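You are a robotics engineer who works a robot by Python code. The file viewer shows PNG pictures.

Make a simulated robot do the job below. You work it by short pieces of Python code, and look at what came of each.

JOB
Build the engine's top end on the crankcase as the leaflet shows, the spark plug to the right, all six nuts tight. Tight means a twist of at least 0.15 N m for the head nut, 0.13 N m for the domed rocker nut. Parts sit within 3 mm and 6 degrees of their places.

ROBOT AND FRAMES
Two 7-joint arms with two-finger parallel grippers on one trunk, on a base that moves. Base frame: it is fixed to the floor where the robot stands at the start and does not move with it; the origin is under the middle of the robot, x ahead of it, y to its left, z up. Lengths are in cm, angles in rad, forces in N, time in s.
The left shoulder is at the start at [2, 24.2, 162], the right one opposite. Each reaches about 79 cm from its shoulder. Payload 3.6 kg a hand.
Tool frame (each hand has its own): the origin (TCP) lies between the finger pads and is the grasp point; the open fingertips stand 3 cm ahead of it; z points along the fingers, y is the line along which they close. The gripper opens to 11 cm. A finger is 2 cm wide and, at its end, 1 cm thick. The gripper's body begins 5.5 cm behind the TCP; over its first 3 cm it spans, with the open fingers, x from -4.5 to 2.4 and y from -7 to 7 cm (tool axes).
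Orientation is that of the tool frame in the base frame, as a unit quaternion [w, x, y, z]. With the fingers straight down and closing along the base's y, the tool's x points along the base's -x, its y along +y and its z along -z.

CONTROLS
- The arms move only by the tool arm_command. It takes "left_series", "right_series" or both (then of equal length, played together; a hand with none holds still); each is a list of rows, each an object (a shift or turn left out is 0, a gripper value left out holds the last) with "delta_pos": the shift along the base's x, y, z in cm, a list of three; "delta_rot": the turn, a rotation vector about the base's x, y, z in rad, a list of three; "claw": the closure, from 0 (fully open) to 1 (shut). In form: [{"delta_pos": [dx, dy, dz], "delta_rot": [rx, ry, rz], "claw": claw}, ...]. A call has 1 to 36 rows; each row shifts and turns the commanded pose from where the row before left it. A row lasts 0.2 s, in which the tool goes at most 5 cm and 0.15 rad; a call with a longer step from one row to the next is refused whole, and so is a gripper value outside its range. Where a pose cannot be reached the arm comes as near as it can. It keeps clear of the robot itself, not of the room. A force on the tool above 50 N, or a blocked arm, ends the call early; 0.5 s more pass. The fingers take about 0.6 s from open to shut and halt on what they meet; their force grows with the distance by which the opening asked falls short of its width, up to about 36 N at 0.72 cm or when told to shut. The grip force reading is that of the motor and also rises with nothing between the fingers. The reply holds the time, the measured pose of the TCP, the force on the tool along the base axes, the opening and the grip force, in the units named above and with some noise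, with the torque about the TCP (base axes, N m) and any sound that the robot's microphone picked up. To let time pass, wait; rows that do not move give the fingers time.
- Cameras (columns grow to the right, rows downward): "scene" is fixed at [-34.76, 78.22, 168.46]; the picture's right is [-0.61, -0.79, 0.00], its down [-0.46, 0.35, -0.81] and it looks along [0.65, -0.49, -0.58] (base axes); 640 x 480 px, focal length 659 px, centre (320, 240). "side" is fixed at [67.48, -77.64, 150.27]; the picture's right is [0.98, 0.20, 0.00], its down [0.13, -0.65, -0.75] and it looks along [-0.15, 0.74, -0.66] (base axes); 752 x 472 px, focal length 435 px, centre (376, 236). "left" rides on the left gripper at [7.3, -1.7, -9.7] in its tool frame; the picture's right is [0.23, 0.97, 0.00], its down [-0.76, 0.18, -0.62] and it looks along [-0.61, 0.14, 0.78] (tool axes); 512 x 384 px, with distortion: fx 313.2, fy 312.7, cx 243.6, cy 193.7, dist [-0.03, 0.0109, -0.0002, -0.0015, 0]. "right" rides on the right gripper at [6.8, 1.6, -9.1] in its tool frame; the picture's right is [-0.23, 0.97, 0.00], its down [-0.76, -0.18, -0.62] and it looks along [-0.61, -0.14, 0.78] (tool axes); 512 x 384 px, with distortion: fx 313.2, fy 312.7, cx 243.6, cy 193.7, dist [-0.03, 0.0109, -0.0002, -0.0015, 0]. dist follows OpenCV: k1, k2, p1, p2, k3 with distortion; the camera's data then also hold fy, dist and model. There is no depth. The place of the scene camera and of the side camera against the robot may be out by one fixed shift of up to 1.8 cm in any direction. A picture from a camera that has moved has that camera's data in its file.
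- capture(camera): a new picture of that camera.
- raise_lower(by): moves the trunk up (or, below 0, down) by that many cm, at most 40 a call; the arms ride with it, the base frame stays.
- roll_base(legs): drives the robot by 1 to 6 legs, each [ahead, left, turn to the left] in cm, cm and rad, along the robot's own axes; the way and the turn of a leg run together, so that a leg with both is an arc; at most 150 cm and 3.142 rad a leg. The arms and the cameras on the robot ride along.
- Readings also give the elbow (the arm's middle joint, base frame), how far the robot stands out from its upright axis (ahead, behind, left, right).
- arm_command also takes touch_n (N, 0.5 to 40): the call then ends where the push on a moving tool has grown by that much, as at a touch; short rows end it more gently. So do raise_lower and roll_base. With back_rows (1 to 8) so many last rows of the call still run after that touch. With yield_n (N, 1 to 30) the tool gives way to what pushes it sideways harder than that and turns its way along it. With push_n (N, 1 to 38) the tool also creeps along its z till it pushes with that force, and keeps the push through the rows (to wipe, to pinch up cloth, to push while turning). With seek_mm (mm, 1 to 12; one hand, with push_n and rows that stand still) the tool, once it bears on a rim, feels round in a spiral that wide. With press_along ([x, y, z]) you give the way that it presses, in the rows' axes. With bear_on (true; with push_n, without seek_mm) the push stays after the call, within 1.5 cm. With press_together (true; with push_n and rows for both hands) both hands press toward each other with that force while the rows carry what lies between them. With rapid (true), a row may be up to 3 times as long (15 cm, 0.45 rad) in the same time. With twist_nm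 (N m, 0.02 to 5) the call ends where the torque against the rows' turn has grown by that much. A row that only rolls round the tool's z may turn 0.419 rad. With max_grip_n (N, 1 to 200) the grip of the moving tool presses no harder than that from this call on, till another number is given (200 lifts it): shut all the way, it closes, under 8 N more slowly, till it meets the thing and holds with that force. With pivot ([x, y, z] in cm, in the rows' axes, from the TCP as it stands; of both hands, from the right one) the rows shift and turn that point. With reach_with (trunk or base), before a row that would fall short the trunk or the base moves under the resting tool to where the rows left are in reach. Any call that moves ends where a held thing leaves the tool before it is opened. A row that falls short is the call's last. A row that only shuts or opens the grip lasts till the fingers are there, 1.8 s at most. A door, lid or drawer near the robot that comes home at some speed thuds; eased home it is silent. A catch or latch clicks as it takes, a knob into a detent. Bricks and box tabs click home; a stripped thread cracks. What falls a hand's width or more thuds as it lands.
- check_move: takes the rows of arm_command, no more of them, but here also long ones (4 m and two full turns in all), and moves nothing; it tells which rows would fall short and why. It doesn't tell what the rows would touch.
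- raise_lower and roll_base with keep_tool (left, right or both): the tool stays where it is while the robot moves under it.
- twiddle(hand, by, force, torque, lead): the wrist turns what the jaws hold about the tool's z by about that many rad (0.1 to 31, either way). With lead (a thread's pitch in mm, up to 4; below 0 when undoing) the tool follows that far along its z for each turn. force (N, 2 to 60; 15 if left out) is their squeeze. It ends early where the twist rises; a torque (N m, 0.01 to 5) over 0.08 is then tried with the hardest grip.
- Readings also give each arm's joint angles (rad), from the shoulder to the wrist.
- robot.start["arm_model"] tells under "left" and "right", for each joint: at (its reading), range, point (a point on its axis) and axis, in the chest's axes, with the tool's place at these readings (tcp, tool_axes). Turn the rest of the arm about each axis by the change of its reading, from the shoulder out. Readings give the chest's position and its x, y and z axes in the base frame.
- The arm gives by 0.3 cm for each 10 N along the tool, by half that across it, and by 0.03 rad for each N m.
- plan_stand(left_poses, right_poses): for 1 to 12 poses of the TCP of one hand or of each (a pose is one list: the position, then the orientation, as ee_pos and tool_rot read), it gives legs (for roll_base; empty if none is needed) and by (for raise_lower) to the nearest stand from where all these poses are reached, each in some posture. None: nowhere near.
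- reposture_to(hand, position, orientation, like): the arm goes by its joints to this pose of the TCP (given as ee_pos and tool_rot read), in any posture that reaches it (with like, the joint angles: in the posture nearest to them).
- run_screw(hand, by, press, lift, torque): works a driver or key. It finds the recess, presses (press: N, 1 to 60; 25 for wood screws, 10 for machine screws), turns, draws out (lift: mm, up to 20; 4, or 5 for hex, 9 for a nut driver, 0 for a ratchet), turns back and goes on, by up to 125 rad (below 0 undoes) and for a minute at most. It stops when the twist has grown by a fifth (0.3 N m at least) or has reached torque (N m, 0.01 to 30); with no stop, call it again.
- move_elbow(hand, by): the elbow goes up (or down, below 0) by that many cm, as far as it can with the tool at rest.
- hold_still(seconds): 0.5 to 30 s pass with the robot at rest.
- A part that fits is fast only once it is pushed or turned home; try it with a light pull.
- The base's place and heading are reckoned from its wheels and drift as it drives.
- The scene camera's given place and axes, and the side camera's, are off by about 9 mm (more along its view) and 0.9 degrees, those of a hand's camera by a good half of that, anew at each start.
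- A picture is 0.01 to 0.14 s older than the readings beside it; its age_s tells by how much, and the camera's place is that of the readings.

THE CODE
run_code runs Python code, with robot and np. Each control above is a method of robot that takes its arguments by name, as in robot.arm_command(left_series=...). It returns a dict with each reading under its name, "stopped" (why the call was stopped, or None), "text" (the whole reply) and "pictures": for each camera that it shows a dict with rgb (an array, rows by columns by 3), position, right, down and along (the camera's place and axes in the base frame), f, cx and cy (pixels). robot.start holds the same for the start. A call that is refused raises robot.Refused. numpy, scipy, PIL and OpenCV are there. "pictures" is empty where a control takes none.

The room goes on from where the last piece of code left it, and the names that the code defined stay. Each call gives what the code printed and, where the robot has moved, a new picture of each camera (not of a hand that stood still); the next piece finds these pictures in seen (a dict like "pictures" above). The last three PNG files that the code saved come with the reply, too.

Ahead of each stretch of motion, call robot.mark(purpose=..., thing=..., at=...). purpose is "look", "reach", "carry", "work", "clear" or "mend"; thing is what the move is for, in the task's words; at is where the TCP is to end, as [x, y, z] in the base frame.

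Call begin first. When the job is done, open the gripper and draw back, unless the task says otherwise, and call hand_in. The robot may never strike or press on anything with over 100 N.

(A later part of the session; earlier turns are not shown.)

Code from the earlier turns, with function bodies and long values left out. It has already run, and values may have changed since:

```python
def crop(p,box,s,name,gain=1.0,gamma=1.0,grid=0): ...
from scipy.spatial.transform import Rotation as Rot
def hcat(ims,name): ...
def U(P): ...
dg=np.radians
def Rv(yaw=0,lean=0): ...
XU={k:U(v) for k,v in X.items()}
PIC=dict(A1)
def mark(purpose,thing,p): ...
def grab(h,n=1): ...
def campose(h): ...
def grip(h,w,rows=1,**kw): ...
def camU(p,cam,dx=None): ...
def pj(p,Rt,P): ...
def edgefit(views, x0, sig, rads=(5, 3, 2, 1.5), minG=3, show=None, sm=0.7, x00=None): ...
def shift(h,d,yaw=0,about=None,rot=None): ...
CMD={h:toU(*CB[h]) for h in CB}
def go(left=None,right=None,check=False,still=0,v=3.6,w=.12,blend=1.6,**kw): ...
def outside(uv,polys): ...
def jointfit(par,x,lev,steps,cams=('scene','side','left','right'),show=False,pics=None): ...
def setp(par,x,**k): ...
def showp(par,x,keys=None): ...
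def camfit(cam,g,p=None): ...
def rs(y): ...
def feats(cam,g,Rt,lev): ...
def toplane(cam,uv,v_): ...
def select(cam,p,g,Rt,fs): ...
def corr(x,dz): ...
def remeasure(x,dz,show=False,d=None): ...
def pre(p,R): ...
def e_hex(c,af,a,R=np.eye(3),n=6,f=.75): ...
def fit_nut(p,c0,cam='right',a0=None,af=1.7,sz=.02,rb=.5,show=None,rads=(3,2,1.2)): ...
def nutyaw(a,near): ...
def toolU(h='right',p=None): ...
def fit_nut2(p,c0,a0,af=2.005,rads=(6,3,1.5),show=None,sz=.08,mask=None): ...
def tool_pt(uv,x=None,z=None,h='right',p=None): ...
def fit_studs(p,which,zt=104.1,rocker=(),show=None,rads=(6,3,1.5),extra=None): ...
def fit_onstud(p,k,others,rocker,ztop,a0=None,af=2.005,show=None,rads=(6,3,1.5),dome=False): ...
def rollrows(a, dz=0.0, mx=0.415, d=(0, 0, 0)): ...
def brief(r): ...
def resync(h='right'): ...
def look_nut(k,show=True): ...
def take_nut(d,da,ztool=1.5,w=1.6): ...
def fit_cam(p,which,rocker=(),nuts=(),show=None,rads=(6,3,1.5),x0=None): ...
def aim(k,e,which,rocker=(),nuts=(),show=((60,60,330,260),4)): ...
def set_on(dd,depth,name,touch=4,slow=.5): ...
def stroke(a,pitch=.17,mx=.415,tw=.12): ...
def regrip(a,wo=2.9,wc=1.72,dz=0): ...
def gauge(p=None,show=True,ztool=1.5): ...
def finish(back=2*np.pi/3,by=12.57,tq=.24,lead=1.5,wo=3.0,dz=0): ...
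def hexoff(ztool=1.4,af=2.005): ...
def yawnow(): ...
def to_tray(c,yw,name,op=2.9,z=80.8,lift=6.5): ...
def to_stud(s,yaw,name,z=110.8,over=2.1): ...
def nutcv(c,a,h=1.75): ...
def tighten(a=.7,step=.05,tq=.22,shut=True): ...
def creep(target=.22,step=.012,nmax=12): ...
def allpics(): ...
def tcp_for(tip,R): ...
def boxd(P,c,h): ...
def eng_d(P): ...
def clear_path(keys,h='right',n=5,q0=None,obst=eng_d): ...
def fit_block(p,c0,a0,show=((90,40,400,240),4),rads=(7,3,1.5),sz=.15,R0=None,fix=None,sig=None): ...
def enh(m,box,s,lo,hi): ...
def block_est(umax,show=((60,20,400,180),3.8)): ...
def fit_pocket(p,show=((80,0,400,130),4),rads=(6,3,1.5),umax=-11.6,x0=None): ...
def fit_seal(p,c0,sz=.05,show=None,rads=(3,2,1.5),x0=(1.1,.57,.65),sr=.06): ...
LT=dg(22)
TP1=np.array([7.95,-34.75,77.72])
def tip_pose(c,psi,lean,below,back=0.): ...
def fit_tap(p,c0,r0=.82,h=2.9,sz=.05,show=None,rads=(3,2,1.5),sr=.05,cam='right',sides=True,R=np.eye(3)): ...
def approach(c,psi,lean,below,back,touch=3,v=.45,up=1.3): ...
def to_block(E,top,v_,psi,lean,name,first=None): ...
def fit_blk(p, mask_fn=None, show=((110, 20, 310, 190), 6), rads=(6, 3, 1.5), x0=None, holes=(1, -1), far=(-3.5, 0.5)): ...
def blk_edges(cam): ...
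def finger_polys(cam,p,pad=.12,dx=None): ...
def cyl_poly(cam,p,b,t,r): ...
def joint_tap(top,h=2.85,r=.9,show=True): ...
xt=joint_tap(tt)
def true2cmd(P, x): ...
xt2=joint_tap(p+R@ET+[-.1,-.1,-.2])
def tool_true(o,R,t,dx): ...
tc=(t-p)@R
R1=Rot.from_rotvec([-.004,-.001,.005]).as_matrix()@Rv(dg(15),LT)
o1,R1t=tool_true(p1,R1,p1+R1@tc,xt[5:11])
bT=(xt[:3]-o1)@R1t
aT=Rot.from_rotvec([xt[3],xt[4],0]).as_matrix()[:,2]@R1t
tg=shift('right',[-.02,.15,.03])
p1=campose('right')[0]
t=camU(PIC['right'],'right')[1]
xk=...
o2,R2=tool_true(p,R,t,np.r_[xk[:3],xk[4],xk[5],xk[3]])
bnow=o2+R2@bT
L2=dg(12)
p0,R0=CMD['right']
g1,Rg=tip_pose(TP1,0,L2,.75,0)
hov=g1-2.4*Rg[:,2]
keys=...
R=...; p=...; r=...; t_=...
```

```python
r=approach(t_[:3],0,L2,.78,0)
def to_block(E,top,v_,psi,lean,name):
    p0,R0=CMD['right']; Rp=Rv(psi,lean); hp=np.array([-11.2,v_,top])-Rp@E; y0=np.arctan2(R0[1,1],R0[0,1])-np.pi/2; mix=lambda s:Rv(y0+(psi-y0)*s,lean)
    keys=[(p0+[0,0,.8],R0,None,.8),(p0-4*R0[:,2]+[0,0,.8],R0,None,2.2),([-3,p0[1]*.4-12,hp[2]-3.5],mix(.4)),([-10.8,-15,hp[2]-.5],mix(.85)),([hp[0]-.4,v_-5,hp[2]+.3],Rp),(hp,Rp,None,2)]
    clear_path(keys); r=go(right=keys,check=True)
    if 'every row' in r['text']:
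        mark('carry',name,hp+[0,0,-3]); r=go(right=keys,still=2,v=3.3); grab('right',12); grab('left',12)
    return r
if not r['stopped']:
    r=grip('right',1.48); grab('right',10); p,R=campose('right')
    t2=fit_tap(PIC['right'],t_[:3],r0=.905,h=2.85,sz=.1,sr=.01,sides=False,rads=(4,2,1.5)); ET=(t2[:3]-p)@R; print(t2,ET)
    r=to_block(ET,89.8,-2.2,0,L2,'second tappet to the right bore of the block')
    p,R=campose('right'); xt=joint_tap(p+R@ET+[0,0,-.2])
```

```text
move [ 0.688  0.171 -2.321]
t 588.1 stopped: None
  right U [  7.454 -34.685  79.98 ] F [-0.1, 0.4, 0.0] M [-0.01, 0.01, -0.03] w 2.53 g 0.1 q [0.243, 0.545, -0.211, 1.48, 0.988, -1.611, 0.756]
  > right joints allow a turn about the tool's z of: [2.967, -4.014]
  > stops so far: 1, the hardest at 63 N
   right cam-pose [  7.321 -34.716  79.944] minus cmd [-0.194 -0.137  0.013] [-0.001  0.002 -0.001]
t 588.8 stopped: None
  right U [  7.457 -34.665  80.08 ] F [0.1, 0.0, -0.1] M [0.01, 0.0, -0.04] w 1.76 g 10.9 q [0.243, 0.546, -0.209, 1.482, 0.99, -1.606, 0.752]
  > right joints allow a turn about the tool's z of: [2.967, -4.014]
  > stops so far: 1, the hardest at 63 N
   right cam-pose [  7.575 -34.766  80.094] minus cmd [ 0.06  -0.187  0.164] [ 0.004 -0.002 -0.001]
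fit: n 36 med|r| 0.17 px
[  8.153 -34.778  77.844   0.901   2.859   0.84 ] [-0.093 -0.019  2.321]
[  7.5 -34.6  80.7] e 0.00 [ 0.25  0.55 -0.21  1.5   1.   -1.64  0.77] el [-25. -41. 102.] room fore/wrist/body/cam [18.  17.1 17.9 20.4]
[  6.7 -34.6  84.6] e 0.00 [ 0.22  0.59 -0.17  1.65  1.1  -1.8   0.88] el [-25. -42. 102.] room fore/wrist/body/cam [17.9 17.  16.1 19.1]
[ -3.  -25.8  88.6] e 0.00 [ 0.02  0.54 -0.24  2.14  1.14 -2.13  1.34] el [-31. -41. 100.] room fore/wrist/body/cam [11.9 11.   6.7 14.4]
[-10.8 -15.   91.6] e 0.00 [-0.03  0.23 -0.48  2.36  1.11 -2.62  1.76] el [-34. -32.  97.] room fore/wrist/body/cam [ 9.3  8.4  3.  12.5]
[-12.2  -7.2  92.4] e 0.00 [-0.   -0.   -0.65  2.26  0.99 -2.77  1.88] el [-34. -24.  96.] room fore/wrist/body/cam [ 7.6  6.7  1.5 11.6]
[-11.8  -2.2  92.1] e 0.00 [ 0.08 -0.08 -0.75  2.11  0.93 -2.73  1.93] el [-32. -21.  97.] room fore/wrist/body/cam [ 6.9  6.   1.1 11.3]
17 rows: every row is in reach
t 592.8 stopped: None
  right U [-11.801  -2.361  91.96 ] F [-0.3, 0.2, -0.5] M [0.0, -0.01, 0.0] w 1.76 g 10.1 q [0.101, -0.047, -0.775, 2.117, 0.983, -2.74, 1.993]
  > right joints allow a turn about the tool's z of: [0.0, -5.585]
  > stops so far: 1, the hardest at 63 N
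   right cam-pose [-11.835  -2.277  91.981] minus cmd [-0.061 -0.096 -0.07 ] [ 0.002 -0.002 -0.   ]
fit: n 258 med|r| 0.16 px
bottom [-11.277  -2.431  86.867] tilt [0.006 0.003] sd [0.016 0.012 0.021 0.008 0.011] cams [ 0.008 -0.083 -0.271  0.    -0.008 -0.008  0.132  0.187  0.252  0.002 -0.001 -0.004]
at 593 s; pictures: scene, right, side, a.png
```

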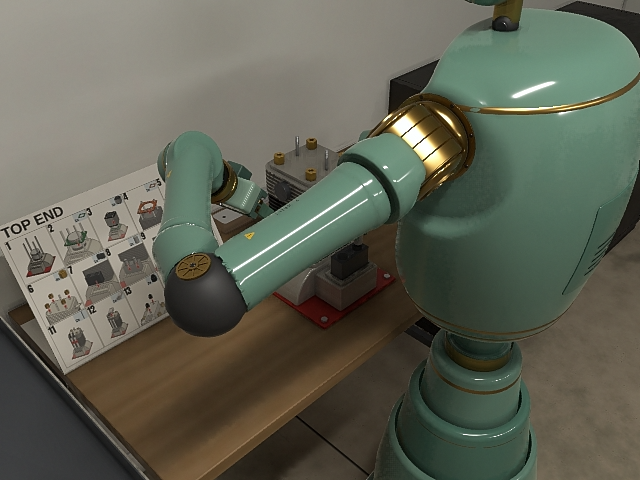

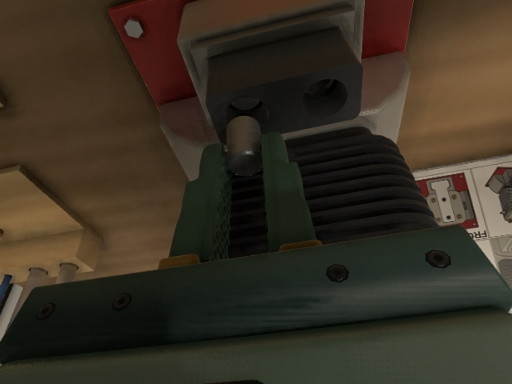

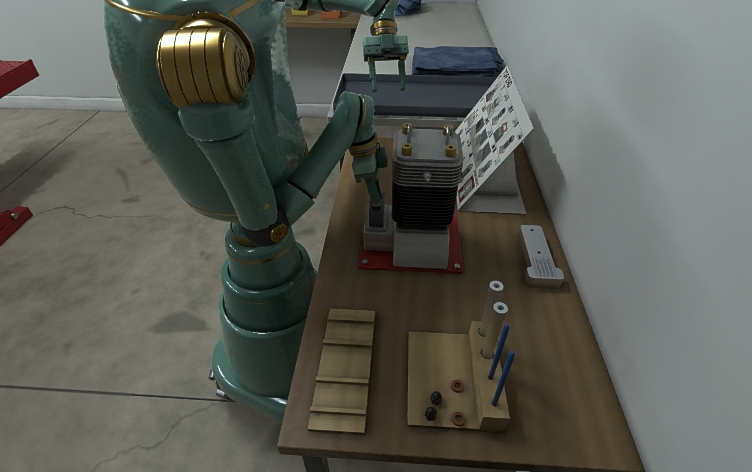

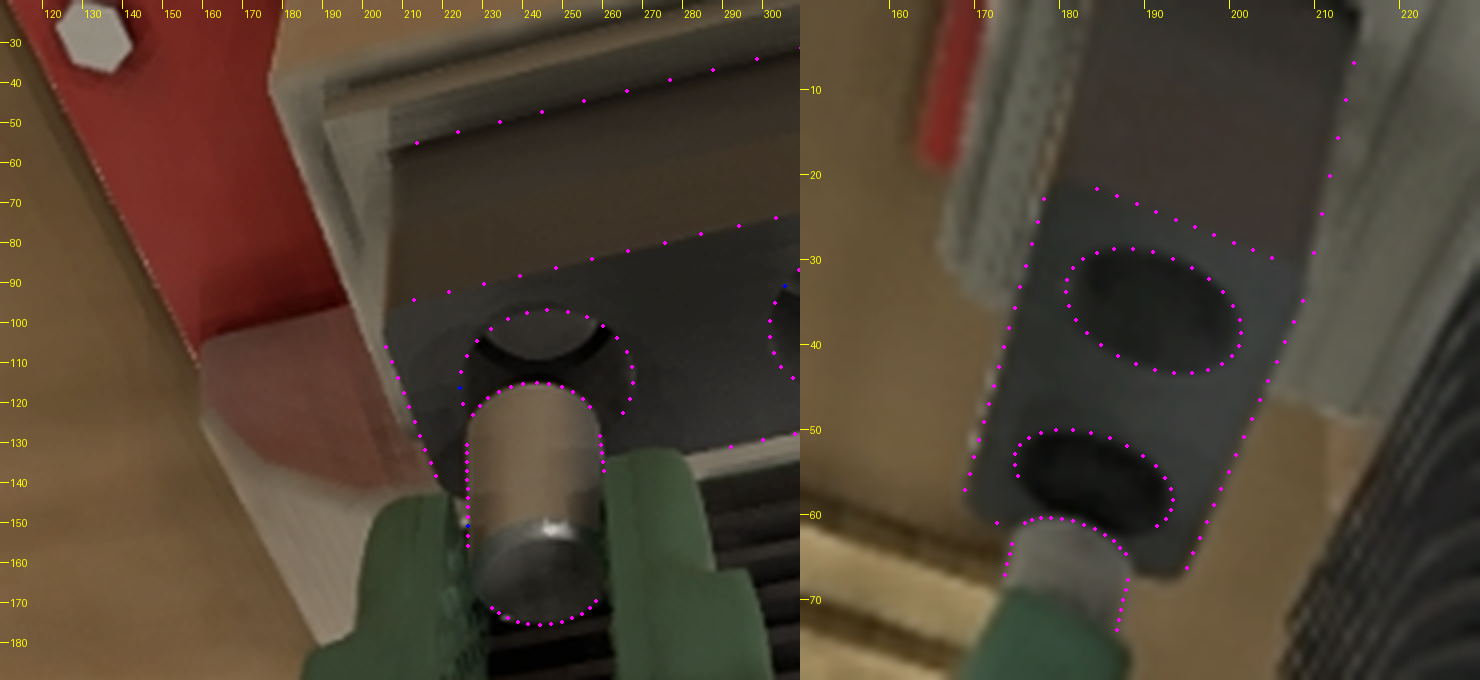

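```python
ps=[robot.capture(camera='right')['pictures']['right']['rgb'].astype(float) for i in range(16)]; m=np.mean(ps,0); enh(m,(210,65,360,135),8,2,40).save('b.png')
p,R=campose('right'); t=camU(PIC['right'],'right')[1]; o1,R1t=tool_true(p,R,t,xt[5:11]); bT=(xt[:3]-o1)@R1t
def in_bore(bT,x0,hole):
    grab('right',12); p,R=campose('right'); t=camU(PIC['right'],'right')[1]; views=[]
    PB,TB=blk_edges('right'); mb=outside(pj(PIC['right'],camU(PIC['right'],'right'),PB),finger_polys('right',PIC['right'])+[[(215,112),(272,112),(272,200),(215,200)]])
    f=lambda x:(camU(PIC['right'],'right',x),PB[mb],TB[mb])
    x,sd=edgefit([(PIC['right'],f)],x0,[.15,.15,.15,.001,.001,.003],rads=(3.5,2,1.2),minG=.8,show=[((110,20,380,190),4.6)])
    o2,R2=tool_true(p,R,t,x); b=o2+R2@bT; print('cam',x,'bottom',b,'lowest finger corner %.2f'%(o2+R2@[1,0,3])[2]); return b,x
tg=shift('right',[-11.2-xt[0],-2.2-xt[1],0]); z0=p[2]
mark('carry','second tappet into the right bore',tg[0]+[0,0,-2.8])
r=go(right=[(tg[0]+[0,0,-.6],tg[1],None,.35),(tg[0]+[0,0,-2.75],tg[1],None,.45)],blend=1,touch_n=3)
b_,xk=in_bore(bT,xt[5:11],-1)
```

```text
t 594.7 stopped: None
  right U [-11.807  -2.098  89.2  ] F [0.2, -0.5, -0.6] M [0.02, -0.01, 0.01] w 1.76 g 10.3 q [0.168, 0.056, -0.864, 2.047, 0.935, -2.534, 1.983]
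  > right joints allow a turn about the tool's z of: [0.524, -5.585]
  > stops so far: 1, the hardest at 63 N
   right cam-pose [-11.812  -1.984  89.276] minus cmd [-0.116 -0.035 -0.025] [ 0.001 -0.003 -0.002]
fit: n 58 med|r| 0.19 px
cam [ 0.064 -0.074 -0.295  0.    -0.008 -0.007] bottom [-11.191  -2.119  84.14 ] lowest finger corner 85.92
at 595 s; pictures: scene, right, side, b.png, a.png
```

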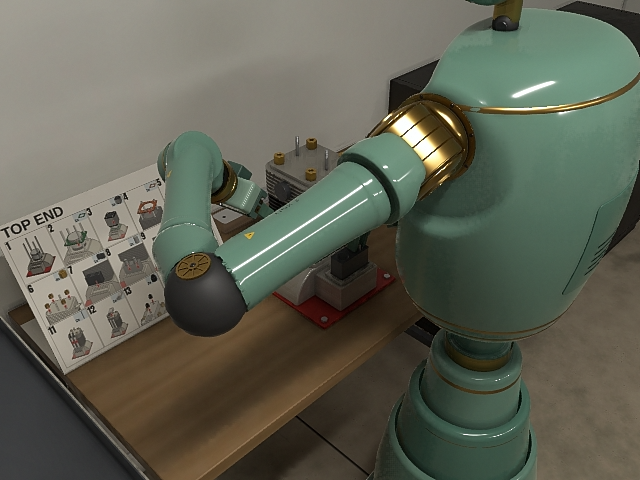

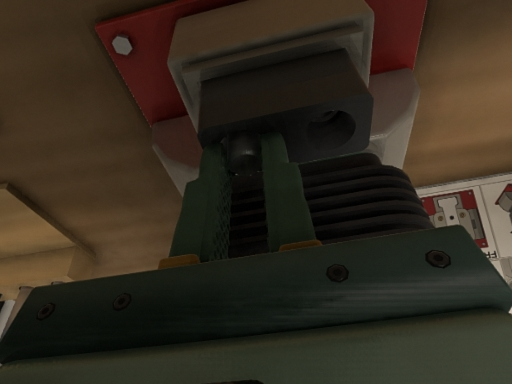

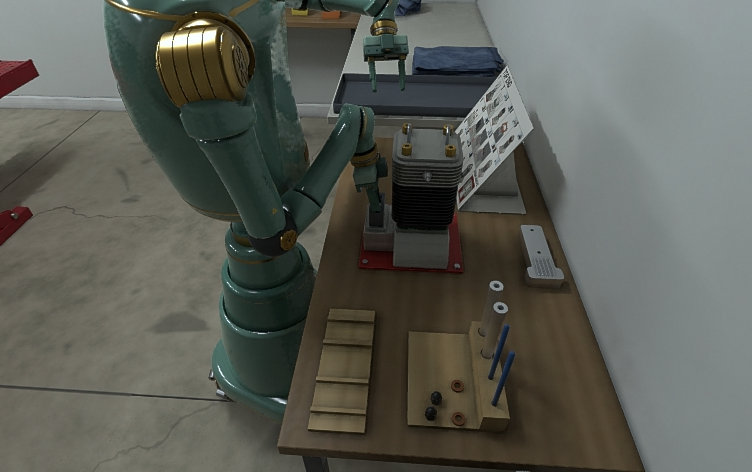

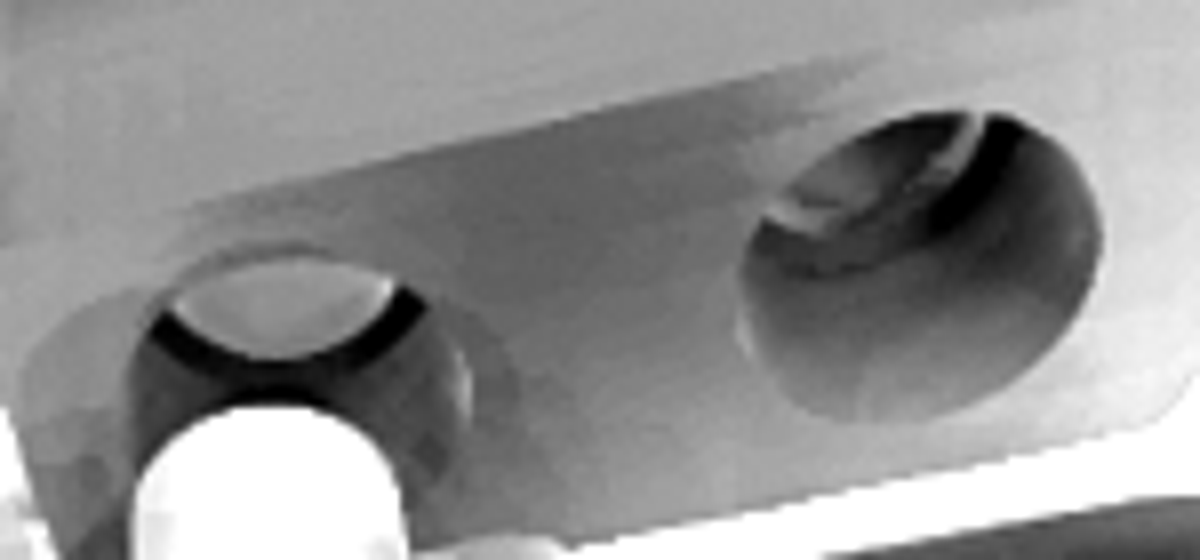

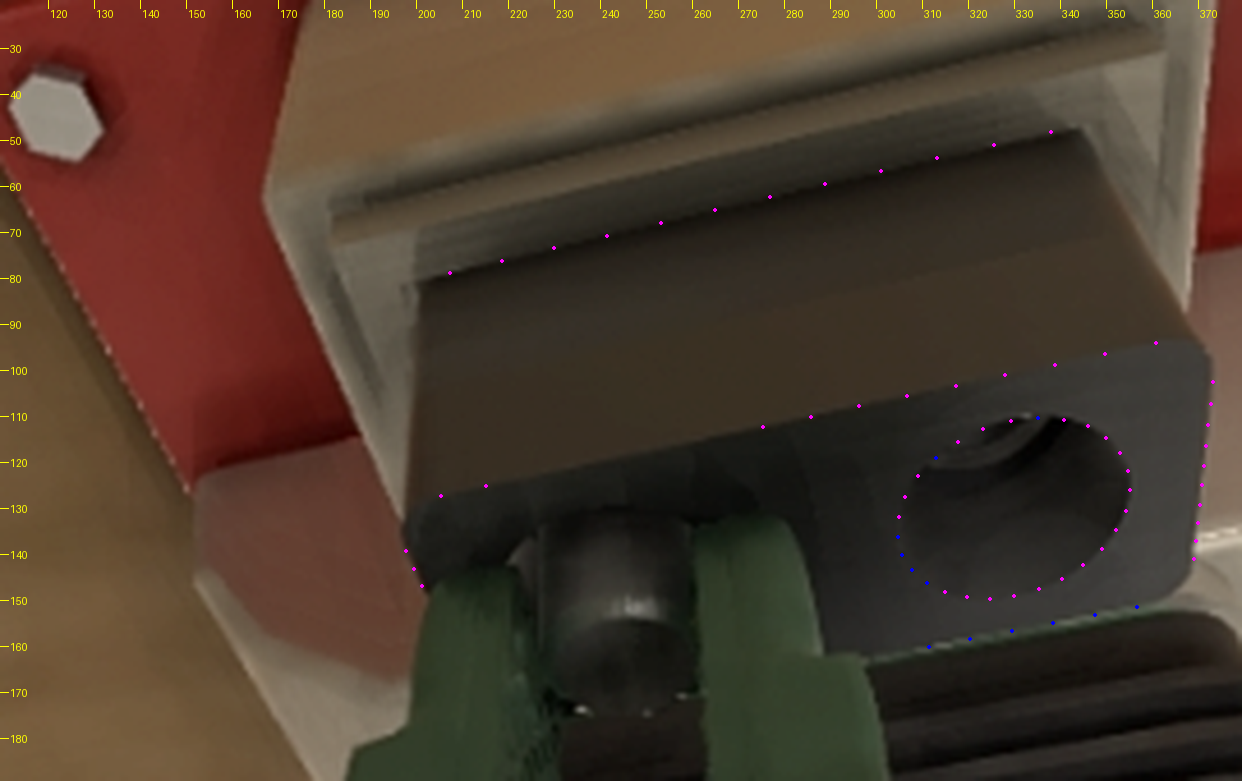

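```python
import inspect
mark('clear','tappet',CMD['right'][0])
r=go(right=[shift('right',[0,-.06,0])+(None,.4)]); 
r=grip('right',2.5,rows=3); brief(r)
grab('right',8); grab('left',8)
hcat([crop(PIC['right'],(110,20,380,220),3.4,None,gain=1.6),crop(PIC['left'],(140,0,240,90),7,None,gain=1.6)],'a.png')
```

```text
t 595.3 stopped: None
  right U [-11.821  -2.056  89.31 ] F [0.4, 0.6, 0.6] M [0.0, 0.01, 0.01] w 1.76 g 10.9 q [0.164, 0.056, -0.86, 2.053, 0.937, -2.538, 1.983]
  > right joints allow a turn about the tool's z of: [0.524, -5.585]
  > stops so far: 1, the hardest at 63 N
   right cam-pose [-11.657  -2.15   89.389] minus cmd [ 0.039 -0.141  0.088] [ 0.004 -0.003 -0.   ]
t 596.3 stopped: None
  right U [-11.822  -2.066  89.32 ] F [0.6, -0.9, -0.5] M [-0.01, -0.02, 0.02] w 2.53 g 0.1 q [0.164, 0.059, -0.862, 2.054, 0.937, -2.538, 1.983]
  > right joints allow a turn about the tool's z of: [0.524, -5.585]
  > stops so far: 1, the hardest at 63 N
   right cam-pose [-11.715  -2.019  89.356] minus cmd [-0.018 -0.009  0.055] [ 0.003 -0.003 -0.002]
t 596.3 stop None U [-11.82  -2.07  89.32] F [0.6, -0.9, -0.5] M [-0.01, -0.02, 0.02] w 2.53 g 0.1 q [0.164, 0.059, -0.862, 2.054, 0.937, -2.538, 1.983] []
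at 596 s; pictures: scene, right, side, a.png
```

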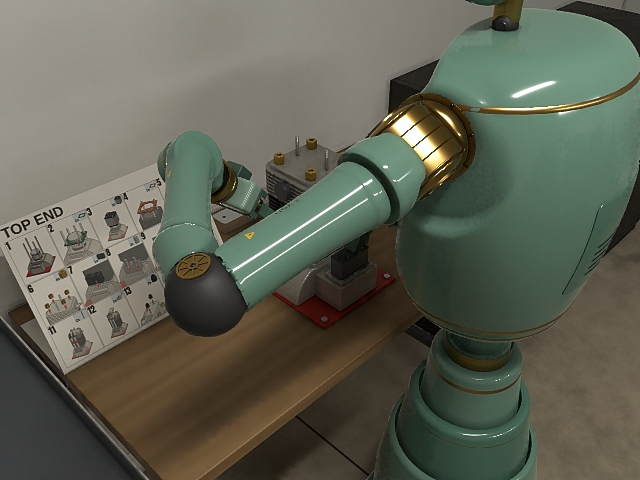

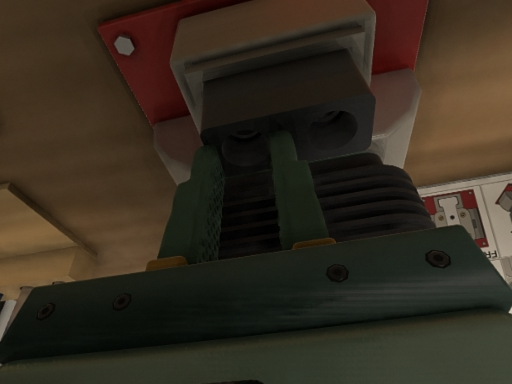

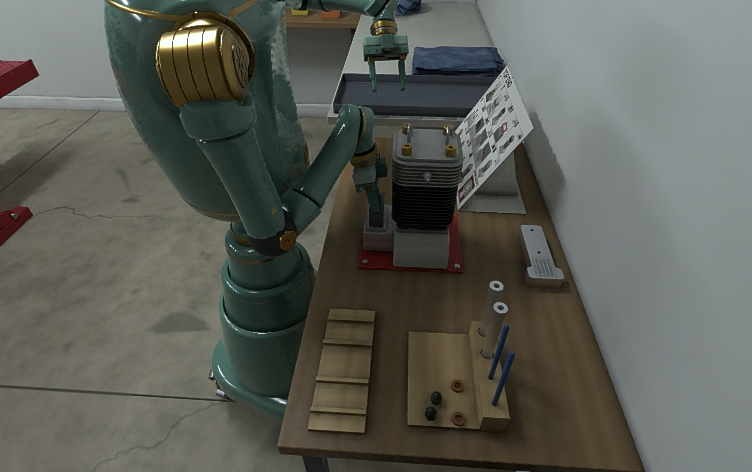

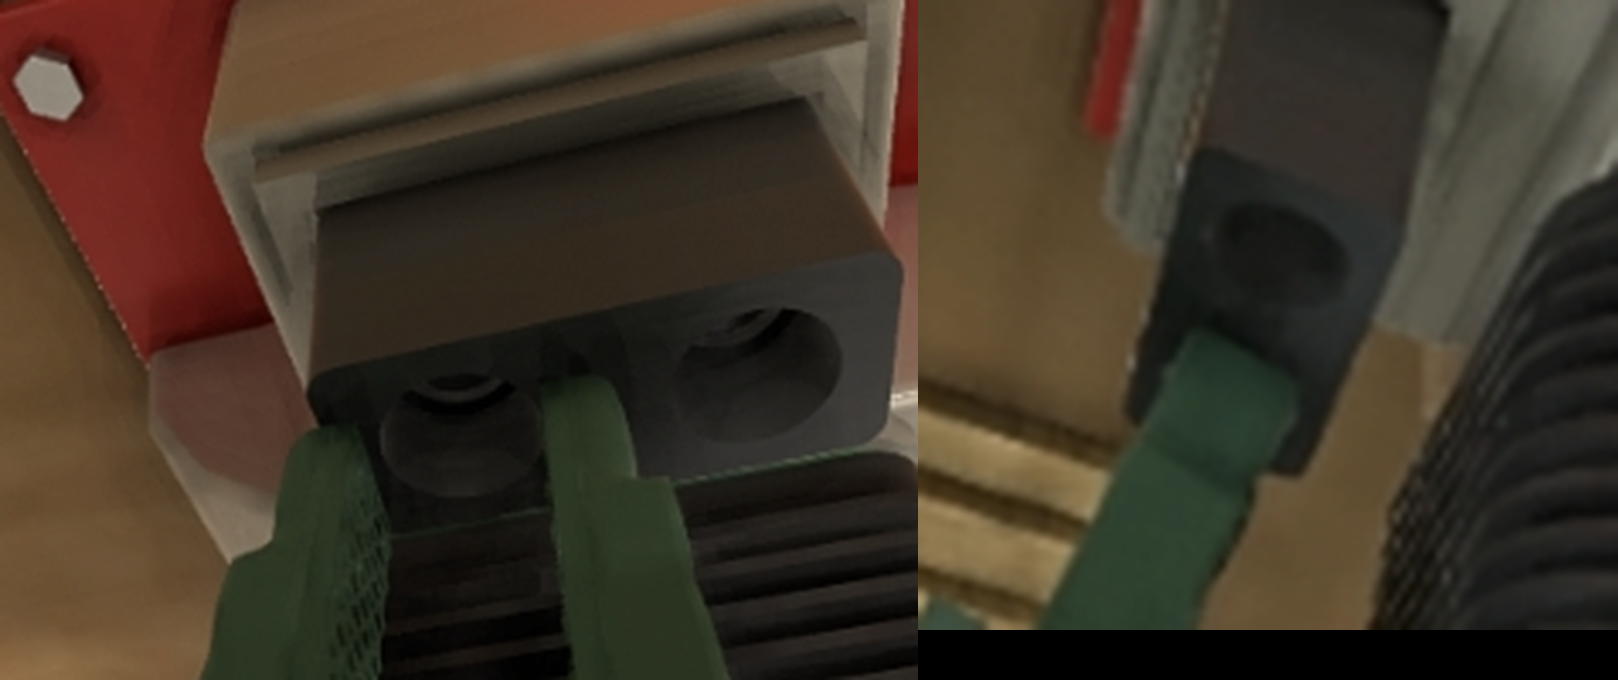

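```python
grab('scene',16); grab('side',16)
crop(PIC['scene'],(0,160,190,380),6,'a.png',gain=1.25)
crop(PIC['side'],(400,270,530,440),7,'b.png',gain=1.5)
import os
print(sorted(os.listdir('.'))[:80])
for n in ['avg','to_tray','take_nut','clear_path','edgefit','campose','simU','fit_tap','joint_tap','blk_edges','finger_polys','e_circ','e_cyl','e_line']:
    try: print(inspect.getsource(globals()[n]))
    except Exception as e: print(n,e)
```

```text
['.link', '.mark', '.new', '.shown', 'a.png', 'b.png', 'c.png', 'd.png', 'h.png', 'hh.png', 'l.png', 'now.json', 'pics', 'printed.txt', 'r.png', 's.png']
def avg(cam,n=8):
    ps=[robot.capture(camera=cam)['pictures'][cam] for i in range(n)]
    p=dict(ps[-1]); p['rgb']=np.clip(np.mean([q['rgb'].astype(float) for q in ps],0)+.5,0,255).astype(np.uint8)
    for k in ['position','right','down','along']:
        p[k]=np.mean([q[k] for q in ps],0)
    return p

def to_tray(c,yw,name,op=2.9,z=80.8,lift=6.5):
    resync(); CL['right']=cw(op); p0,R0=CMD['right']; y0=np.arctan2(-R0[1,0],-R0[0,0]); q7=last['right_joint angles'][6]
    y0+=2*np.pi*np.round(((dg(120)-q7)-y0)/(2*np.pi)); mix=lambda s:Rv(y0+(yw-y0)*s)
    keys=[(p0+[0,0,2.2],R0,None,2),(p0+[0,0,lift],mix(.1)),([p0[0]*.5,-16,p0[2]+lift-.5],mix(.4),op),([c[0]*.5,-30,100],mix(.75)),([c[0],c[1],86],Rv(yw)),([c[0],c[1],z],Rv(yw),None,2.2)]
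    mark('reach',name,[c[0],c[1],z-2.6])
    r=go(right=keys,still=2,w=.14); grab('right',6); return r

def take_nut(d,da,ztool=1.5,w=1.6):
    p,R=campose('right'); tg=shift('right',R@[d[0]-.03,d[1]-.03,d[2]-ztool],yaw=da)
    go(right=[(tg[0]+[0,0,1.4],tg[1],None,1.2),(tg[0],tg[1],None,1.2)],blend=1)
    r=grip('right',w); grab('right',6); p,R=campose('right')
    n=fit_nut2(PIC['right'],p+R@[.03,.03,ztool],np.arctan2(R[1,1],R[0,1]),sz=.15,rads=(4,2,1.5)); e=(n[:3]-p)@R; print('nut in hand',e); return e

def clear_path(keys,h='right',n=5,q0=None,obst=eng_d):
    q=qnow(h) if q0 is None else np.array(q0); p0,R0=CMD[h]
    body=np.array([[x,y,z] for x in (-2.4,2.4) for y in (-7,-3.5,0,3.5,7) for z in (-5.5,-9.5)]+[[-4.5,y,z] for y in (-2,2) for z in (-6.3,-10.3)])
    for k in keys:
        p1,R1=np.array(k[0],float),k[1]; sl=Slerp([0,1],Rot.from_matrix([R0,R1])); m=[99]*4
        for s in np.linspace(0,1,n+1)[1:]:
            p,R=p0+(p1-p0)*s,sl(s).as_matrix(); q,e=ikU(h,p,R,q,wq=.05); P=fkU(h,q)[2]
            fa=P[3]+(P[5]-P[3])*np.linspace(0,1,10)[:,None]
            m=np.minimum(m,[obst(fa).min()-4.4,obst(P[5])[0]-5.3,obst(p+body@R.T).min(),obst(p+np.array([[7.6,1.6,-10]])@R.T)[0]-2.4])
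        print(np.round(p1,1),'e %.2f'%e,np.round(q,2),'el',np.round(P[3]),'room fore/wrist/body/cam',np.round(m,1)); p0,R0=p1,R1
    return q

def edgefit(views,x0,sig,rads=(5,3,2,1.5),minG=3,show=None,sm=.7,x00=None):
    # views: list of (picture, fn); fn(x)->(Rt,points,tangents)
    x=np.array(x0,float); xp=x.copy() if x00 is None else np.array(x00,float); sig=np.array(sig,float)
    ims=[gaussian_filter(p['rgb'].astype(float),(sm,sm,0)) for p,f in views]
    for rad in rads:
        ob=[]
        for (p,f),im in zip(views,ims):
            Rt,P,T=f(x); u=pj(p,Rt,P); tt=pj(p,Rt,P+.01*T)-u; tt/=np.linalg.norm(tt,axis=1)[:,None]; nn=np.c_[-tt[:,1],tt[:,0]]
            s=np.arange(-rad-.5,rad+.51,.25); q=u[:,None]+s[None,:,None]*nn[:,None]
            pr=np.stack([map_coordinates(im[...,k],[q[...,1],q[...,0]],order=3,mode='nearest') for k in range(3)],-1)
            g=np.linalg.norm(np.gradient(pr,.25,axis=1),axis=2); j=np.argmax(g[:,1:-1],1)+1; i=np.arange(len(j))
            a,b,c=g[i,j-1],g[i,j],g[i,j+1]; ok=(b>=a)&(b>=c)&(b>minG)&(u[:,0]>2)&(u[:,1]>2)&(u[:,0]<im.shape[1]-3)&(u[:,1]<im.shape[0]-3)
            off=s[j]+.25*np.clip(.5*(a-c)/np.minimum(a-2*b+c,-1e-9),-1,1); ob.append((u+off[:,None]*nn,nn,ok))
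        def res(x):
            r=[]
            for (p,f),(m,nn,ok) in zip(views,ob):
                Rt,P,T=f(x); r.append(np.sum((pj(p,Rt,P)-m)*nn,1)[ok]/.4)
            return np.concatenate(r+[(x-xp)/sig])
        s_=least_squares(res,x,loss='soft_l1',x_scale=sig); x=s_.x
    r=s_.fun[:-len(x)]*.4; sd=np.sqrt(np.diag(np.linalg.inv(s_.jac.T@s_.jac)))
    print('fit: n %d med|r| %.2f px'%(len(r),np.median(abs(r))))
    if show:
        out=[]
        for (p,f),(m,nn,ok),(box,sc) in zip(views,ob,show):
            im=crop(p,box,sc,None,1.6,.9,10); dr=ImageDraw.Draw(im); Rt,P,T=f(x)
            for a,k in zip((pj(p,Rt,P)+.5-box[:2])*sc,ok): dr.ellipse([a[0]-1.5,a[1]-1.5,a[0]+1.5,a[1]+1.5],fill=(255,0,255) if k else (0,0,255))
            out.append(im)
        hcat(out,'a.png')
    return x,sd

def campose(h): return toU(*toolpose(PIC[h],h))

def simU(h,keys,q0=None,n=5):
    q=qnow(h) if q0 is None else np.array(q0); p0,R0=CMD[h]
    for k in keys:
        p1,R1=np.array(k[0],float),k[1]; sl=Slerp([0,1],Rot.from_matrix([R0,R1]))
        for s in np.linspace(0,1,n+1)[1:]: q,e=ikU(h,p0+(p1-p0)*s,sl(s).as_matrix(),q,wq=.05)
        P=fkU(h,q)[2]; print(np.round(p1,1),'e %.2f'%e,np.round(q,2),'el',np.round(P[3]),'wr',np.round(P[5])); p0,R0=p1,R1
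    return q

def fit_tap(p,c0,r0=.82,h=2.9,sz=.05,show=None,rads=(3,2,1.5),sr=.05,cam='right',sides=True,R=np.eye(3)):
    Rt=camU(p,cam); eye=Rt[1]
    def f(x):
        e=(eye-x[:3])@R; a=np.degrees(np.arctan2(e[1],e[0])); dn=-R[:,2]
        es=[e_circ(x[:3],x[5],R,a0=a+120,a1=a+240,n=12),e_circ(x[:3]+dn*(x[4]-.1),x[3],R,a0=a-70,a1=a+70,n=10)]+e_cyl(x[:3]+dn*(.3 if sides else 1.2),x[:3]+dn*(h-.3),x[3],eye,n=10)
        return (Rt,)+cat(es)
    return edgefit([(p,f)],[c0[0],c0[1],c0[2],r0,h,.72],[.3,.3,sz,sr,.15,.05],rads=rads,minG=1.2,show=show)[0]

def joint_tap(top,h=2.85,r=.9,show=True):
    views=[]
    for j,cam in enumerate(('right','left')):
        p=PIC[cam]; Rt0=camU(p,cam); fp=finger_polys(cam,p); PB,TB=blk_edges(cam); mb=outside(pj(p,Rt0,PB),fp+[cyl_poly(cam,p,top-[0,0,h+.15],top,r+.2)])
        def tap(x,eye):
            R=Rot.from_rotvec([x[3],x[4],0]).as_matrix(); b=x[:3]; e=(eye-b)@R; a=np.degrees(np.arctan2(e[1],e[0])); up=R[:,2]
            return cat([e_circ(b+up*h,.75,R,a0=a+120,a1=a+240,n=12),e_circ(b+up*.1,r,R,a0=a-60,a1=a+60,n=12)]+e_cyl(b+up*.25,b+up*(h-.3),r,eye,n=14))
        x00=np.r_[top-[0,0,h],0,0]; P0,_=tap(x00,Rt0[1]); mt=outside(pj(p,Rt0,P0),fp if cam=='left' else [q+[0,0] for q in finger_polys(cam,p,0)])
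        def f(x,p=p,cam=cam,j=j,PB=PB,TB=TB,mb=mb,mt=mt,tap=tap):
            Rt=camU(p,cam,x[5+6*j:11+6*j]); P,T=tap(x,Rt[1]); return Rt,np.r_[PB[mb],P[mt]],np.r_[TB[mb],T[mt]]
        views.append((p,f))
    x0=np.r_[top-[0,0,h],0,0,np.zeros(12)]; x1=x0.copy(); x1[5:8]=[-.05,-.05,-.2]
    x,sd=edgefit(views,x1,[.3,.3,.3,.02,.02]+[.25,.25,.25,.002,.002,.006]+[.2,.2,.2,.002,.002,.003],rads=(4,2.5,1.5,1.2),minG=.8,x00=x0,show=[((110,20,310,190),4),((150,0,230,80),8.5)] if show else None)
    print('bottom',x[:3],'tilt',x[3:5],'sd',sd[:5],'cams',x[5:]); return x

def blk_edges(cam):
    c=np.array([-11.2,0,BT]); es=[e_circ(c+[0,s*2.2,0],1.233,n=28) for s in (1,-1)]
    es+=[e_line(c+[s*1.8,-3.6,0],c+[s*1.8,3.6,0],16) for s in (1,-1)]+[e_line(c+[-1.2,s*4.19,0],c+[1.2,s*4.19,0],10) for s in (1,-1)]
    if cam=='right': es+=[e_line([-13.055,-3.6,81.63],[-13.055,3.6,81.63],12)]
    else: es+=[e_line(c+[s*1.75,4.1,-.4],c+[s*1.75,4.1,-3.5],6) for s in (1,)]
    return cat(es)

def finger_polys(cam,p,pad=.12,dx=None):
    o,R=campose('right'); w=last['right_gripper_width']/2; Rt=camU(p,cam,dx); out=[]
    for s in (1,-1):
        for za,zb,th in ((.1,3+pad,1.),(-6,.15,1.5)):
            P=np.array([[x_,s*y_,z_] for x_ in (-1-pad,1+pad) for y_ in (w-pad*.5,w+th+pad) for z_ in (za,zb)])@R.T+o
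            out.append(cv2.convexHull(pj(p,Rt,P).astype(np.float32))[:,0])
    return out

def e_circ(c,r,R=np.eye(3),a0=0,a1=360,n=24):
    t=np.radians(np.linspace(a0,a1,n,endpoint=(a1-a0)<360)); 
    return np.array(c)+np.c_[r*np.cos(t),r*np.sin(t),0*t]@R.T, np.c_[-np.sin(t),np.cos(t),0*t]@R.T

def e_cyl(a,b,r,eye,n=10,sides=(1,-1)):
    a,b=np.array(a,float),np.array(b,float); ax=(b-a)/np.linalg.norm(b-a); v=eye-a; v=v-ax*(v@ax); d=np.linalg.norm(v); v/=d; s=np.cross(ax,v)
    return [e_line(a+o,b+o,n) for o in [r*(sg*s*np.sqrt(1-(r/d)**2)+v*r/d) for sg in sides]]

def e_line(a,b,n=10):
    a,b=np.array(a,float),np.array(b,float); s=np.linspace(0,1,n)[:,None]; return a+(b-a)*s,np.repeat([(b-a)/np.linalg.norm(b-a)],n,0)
at 596 s; pictures: a.png, b.png
```

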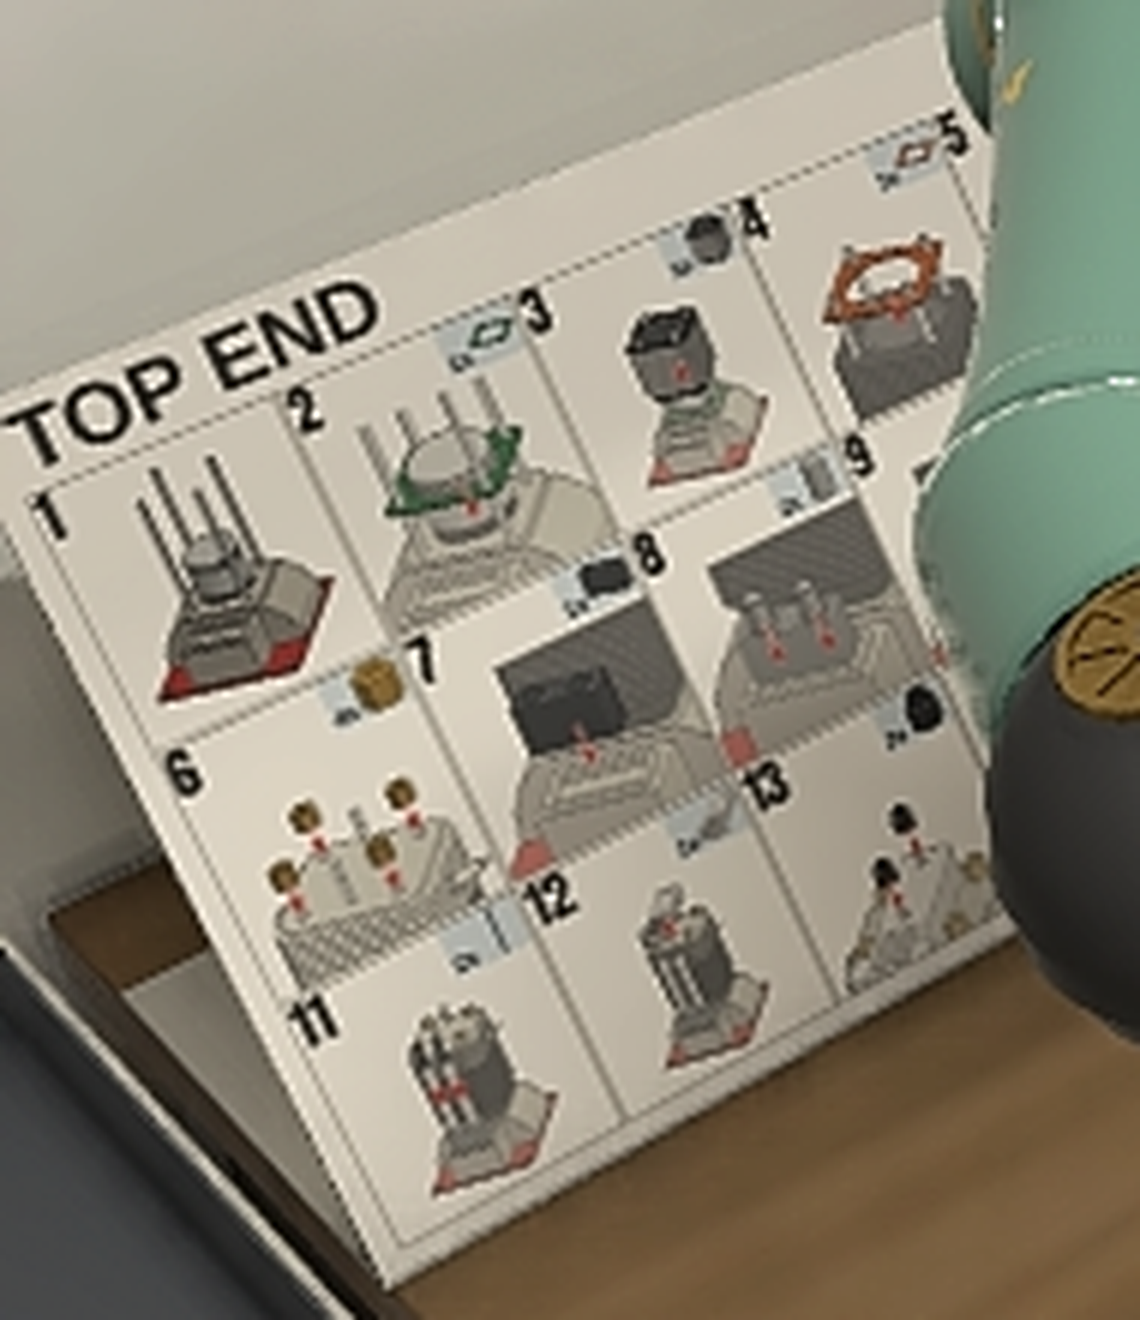

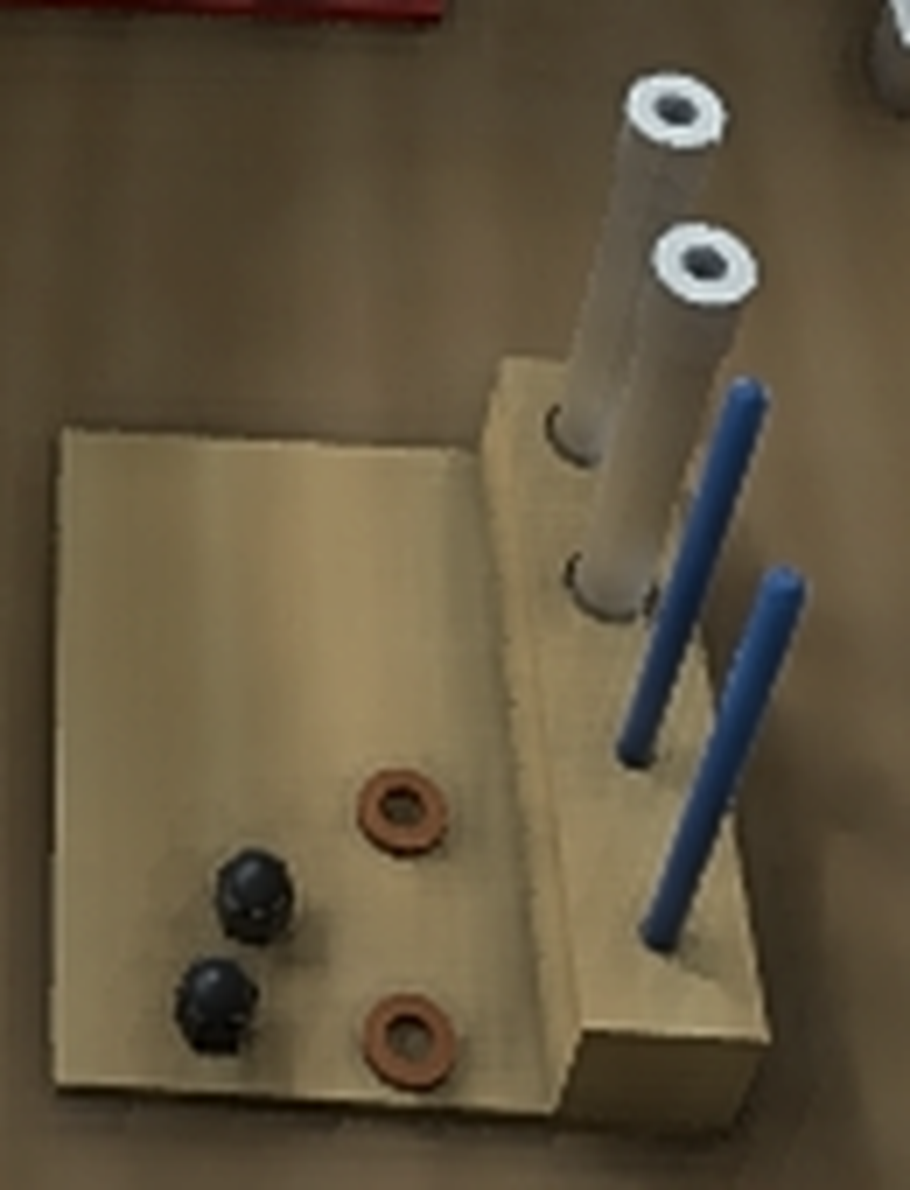

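```python
print({k:np.round(v,2) for k,v in XU.items() if k[:2] in('se','tu','ro','d1','d2','rk')})
LN=dg(8)
def to_seal(c,name):
    p0,R0=CMD['right']; hp,Rh=tip_pose(c,0,LN,-1.6,0)
    keys=[(p0+[-.1,0,1.8],R0,None,1.5),([-12,min(p0[1]-2,-4),91.5],Rv(0,dg(10)),3.3),([-10.5,-14,90],Rv(0,dg(9))),([-3,-25,88],Rh),(hp-3.5*Rh[:,2],Rh),(hp,Rh,None,1.8)]
    clear_path(keys); r=go(right=keys,check=True)
    if 'every row' in r['text']:
        mark('reach',name,hp+[0,0,-1.9]); r=go(right=keys,still=2,v=3.4); grab('right',12)
    return r
se1=np.array([6.72,-42.18,75.5])
r=to_seal(se1,'seal')
x=fit_seal(PIC['right'],se1,sz=.05,show=[((170,50,320,190),6)],rads=(7,4,2,1.5),x0=(1.183,.627,.6),sr=.03); print(x)
```

```text
{'d1': array([  2.66, -45.19,  77.12]), 'd2': array([  1.58, -48.21,  77.13]), 'rk1': array([29.  , -6.01, 77.05]), 'rk2': array([28.96,  2.43, 77.06]), 'rod1': array([ 12.28, -42.49,  94.37]), 'rod2': array([ 12.31, -47.49,  94.39]), 'se1': array([  6.77, -42.17,  75.5 ]), 'se2': array([  6.5 , -48.56,  75.52]), 'tu1': array([ 12.28, -32.45,  92.95]), 'tu2': array([ 12.25, -37.52,  92.98])}
[-11.8  -2.   91.1] e 0.00 [ 0.13 -0.02 -0.8   2.09  0.98 -2.68  2.  ] el [-31. -23.  97.] room fore/wrist/body/cam [ 5.3  4.4  1.  11.2]
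[-12.   -4.   91.5] e 0.00 [ 0.07 -0.03 -0.72  2.14  1.04 -2.78  1.97] el [-32. -23.  97.] room fore/wrist/body/cam [ 6.3  5.4  1.1 11.2]
[-10.5 -14.   90. ] e 0.00 [ 0.02  0.26 -0.53  2.28  1.16 -2.59  1.8 ] el [-32. -32.  97.] room fore/wrist/body/cam [ 5.8  4.9  0.7 10.7]
[ -3. -25.  88.] e 0.00 [ 0.07  0.49 -0.26  2.09  1.22 -2.24  1.38] el [-30. -40. 100.] room fore/wrist/body/cam [ 7.7  6.8  2.4 11.4]
[  5.8 -42.2  83.5] e 0.00 [ 0.2   0.66 -0.04  1.51  1.19 -1.78  0.68] el [-26. -44. 103.] room fore/wrist/body/cam [12.9 12.   9.2 15.1]
[  6.3 -42.2  80.1] e 0.00 [ 0.23  0.61 -0.08  1.37  1.1  -1.65  0.58] el [-25. -43. 103.] room fore/wrist/body/cam [25.5 24.6 23.8 26.7]
18 rows: every row is in reach
t 600.4 stopped: None
  right U [  6.06  -42.227  80.19 ] F [-0.1, -0.3, -0.8] M [0.01, 0.0, -0.01] w 3.35 g 0.0 q [0.215, 0.644, -0.108, 1.391, 1.124, -1.628, 0.599]
  > right joints allow a turn about the tool's z of: [4.363, -3.665]
  > stops so far: 1, the hardest at 63 N
   right cam-pose [  6.021 -42.338  80.09 ] minus cmd [-0.281 -0.158  0.019] [-0.001 -0.     0.002]
fit: n 48 med|r| 0.05 px
[  6.734 -42.134  75.503   1.188   0.638   0.593]
at 600 s; pictures: scene, right, side, a.png
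```

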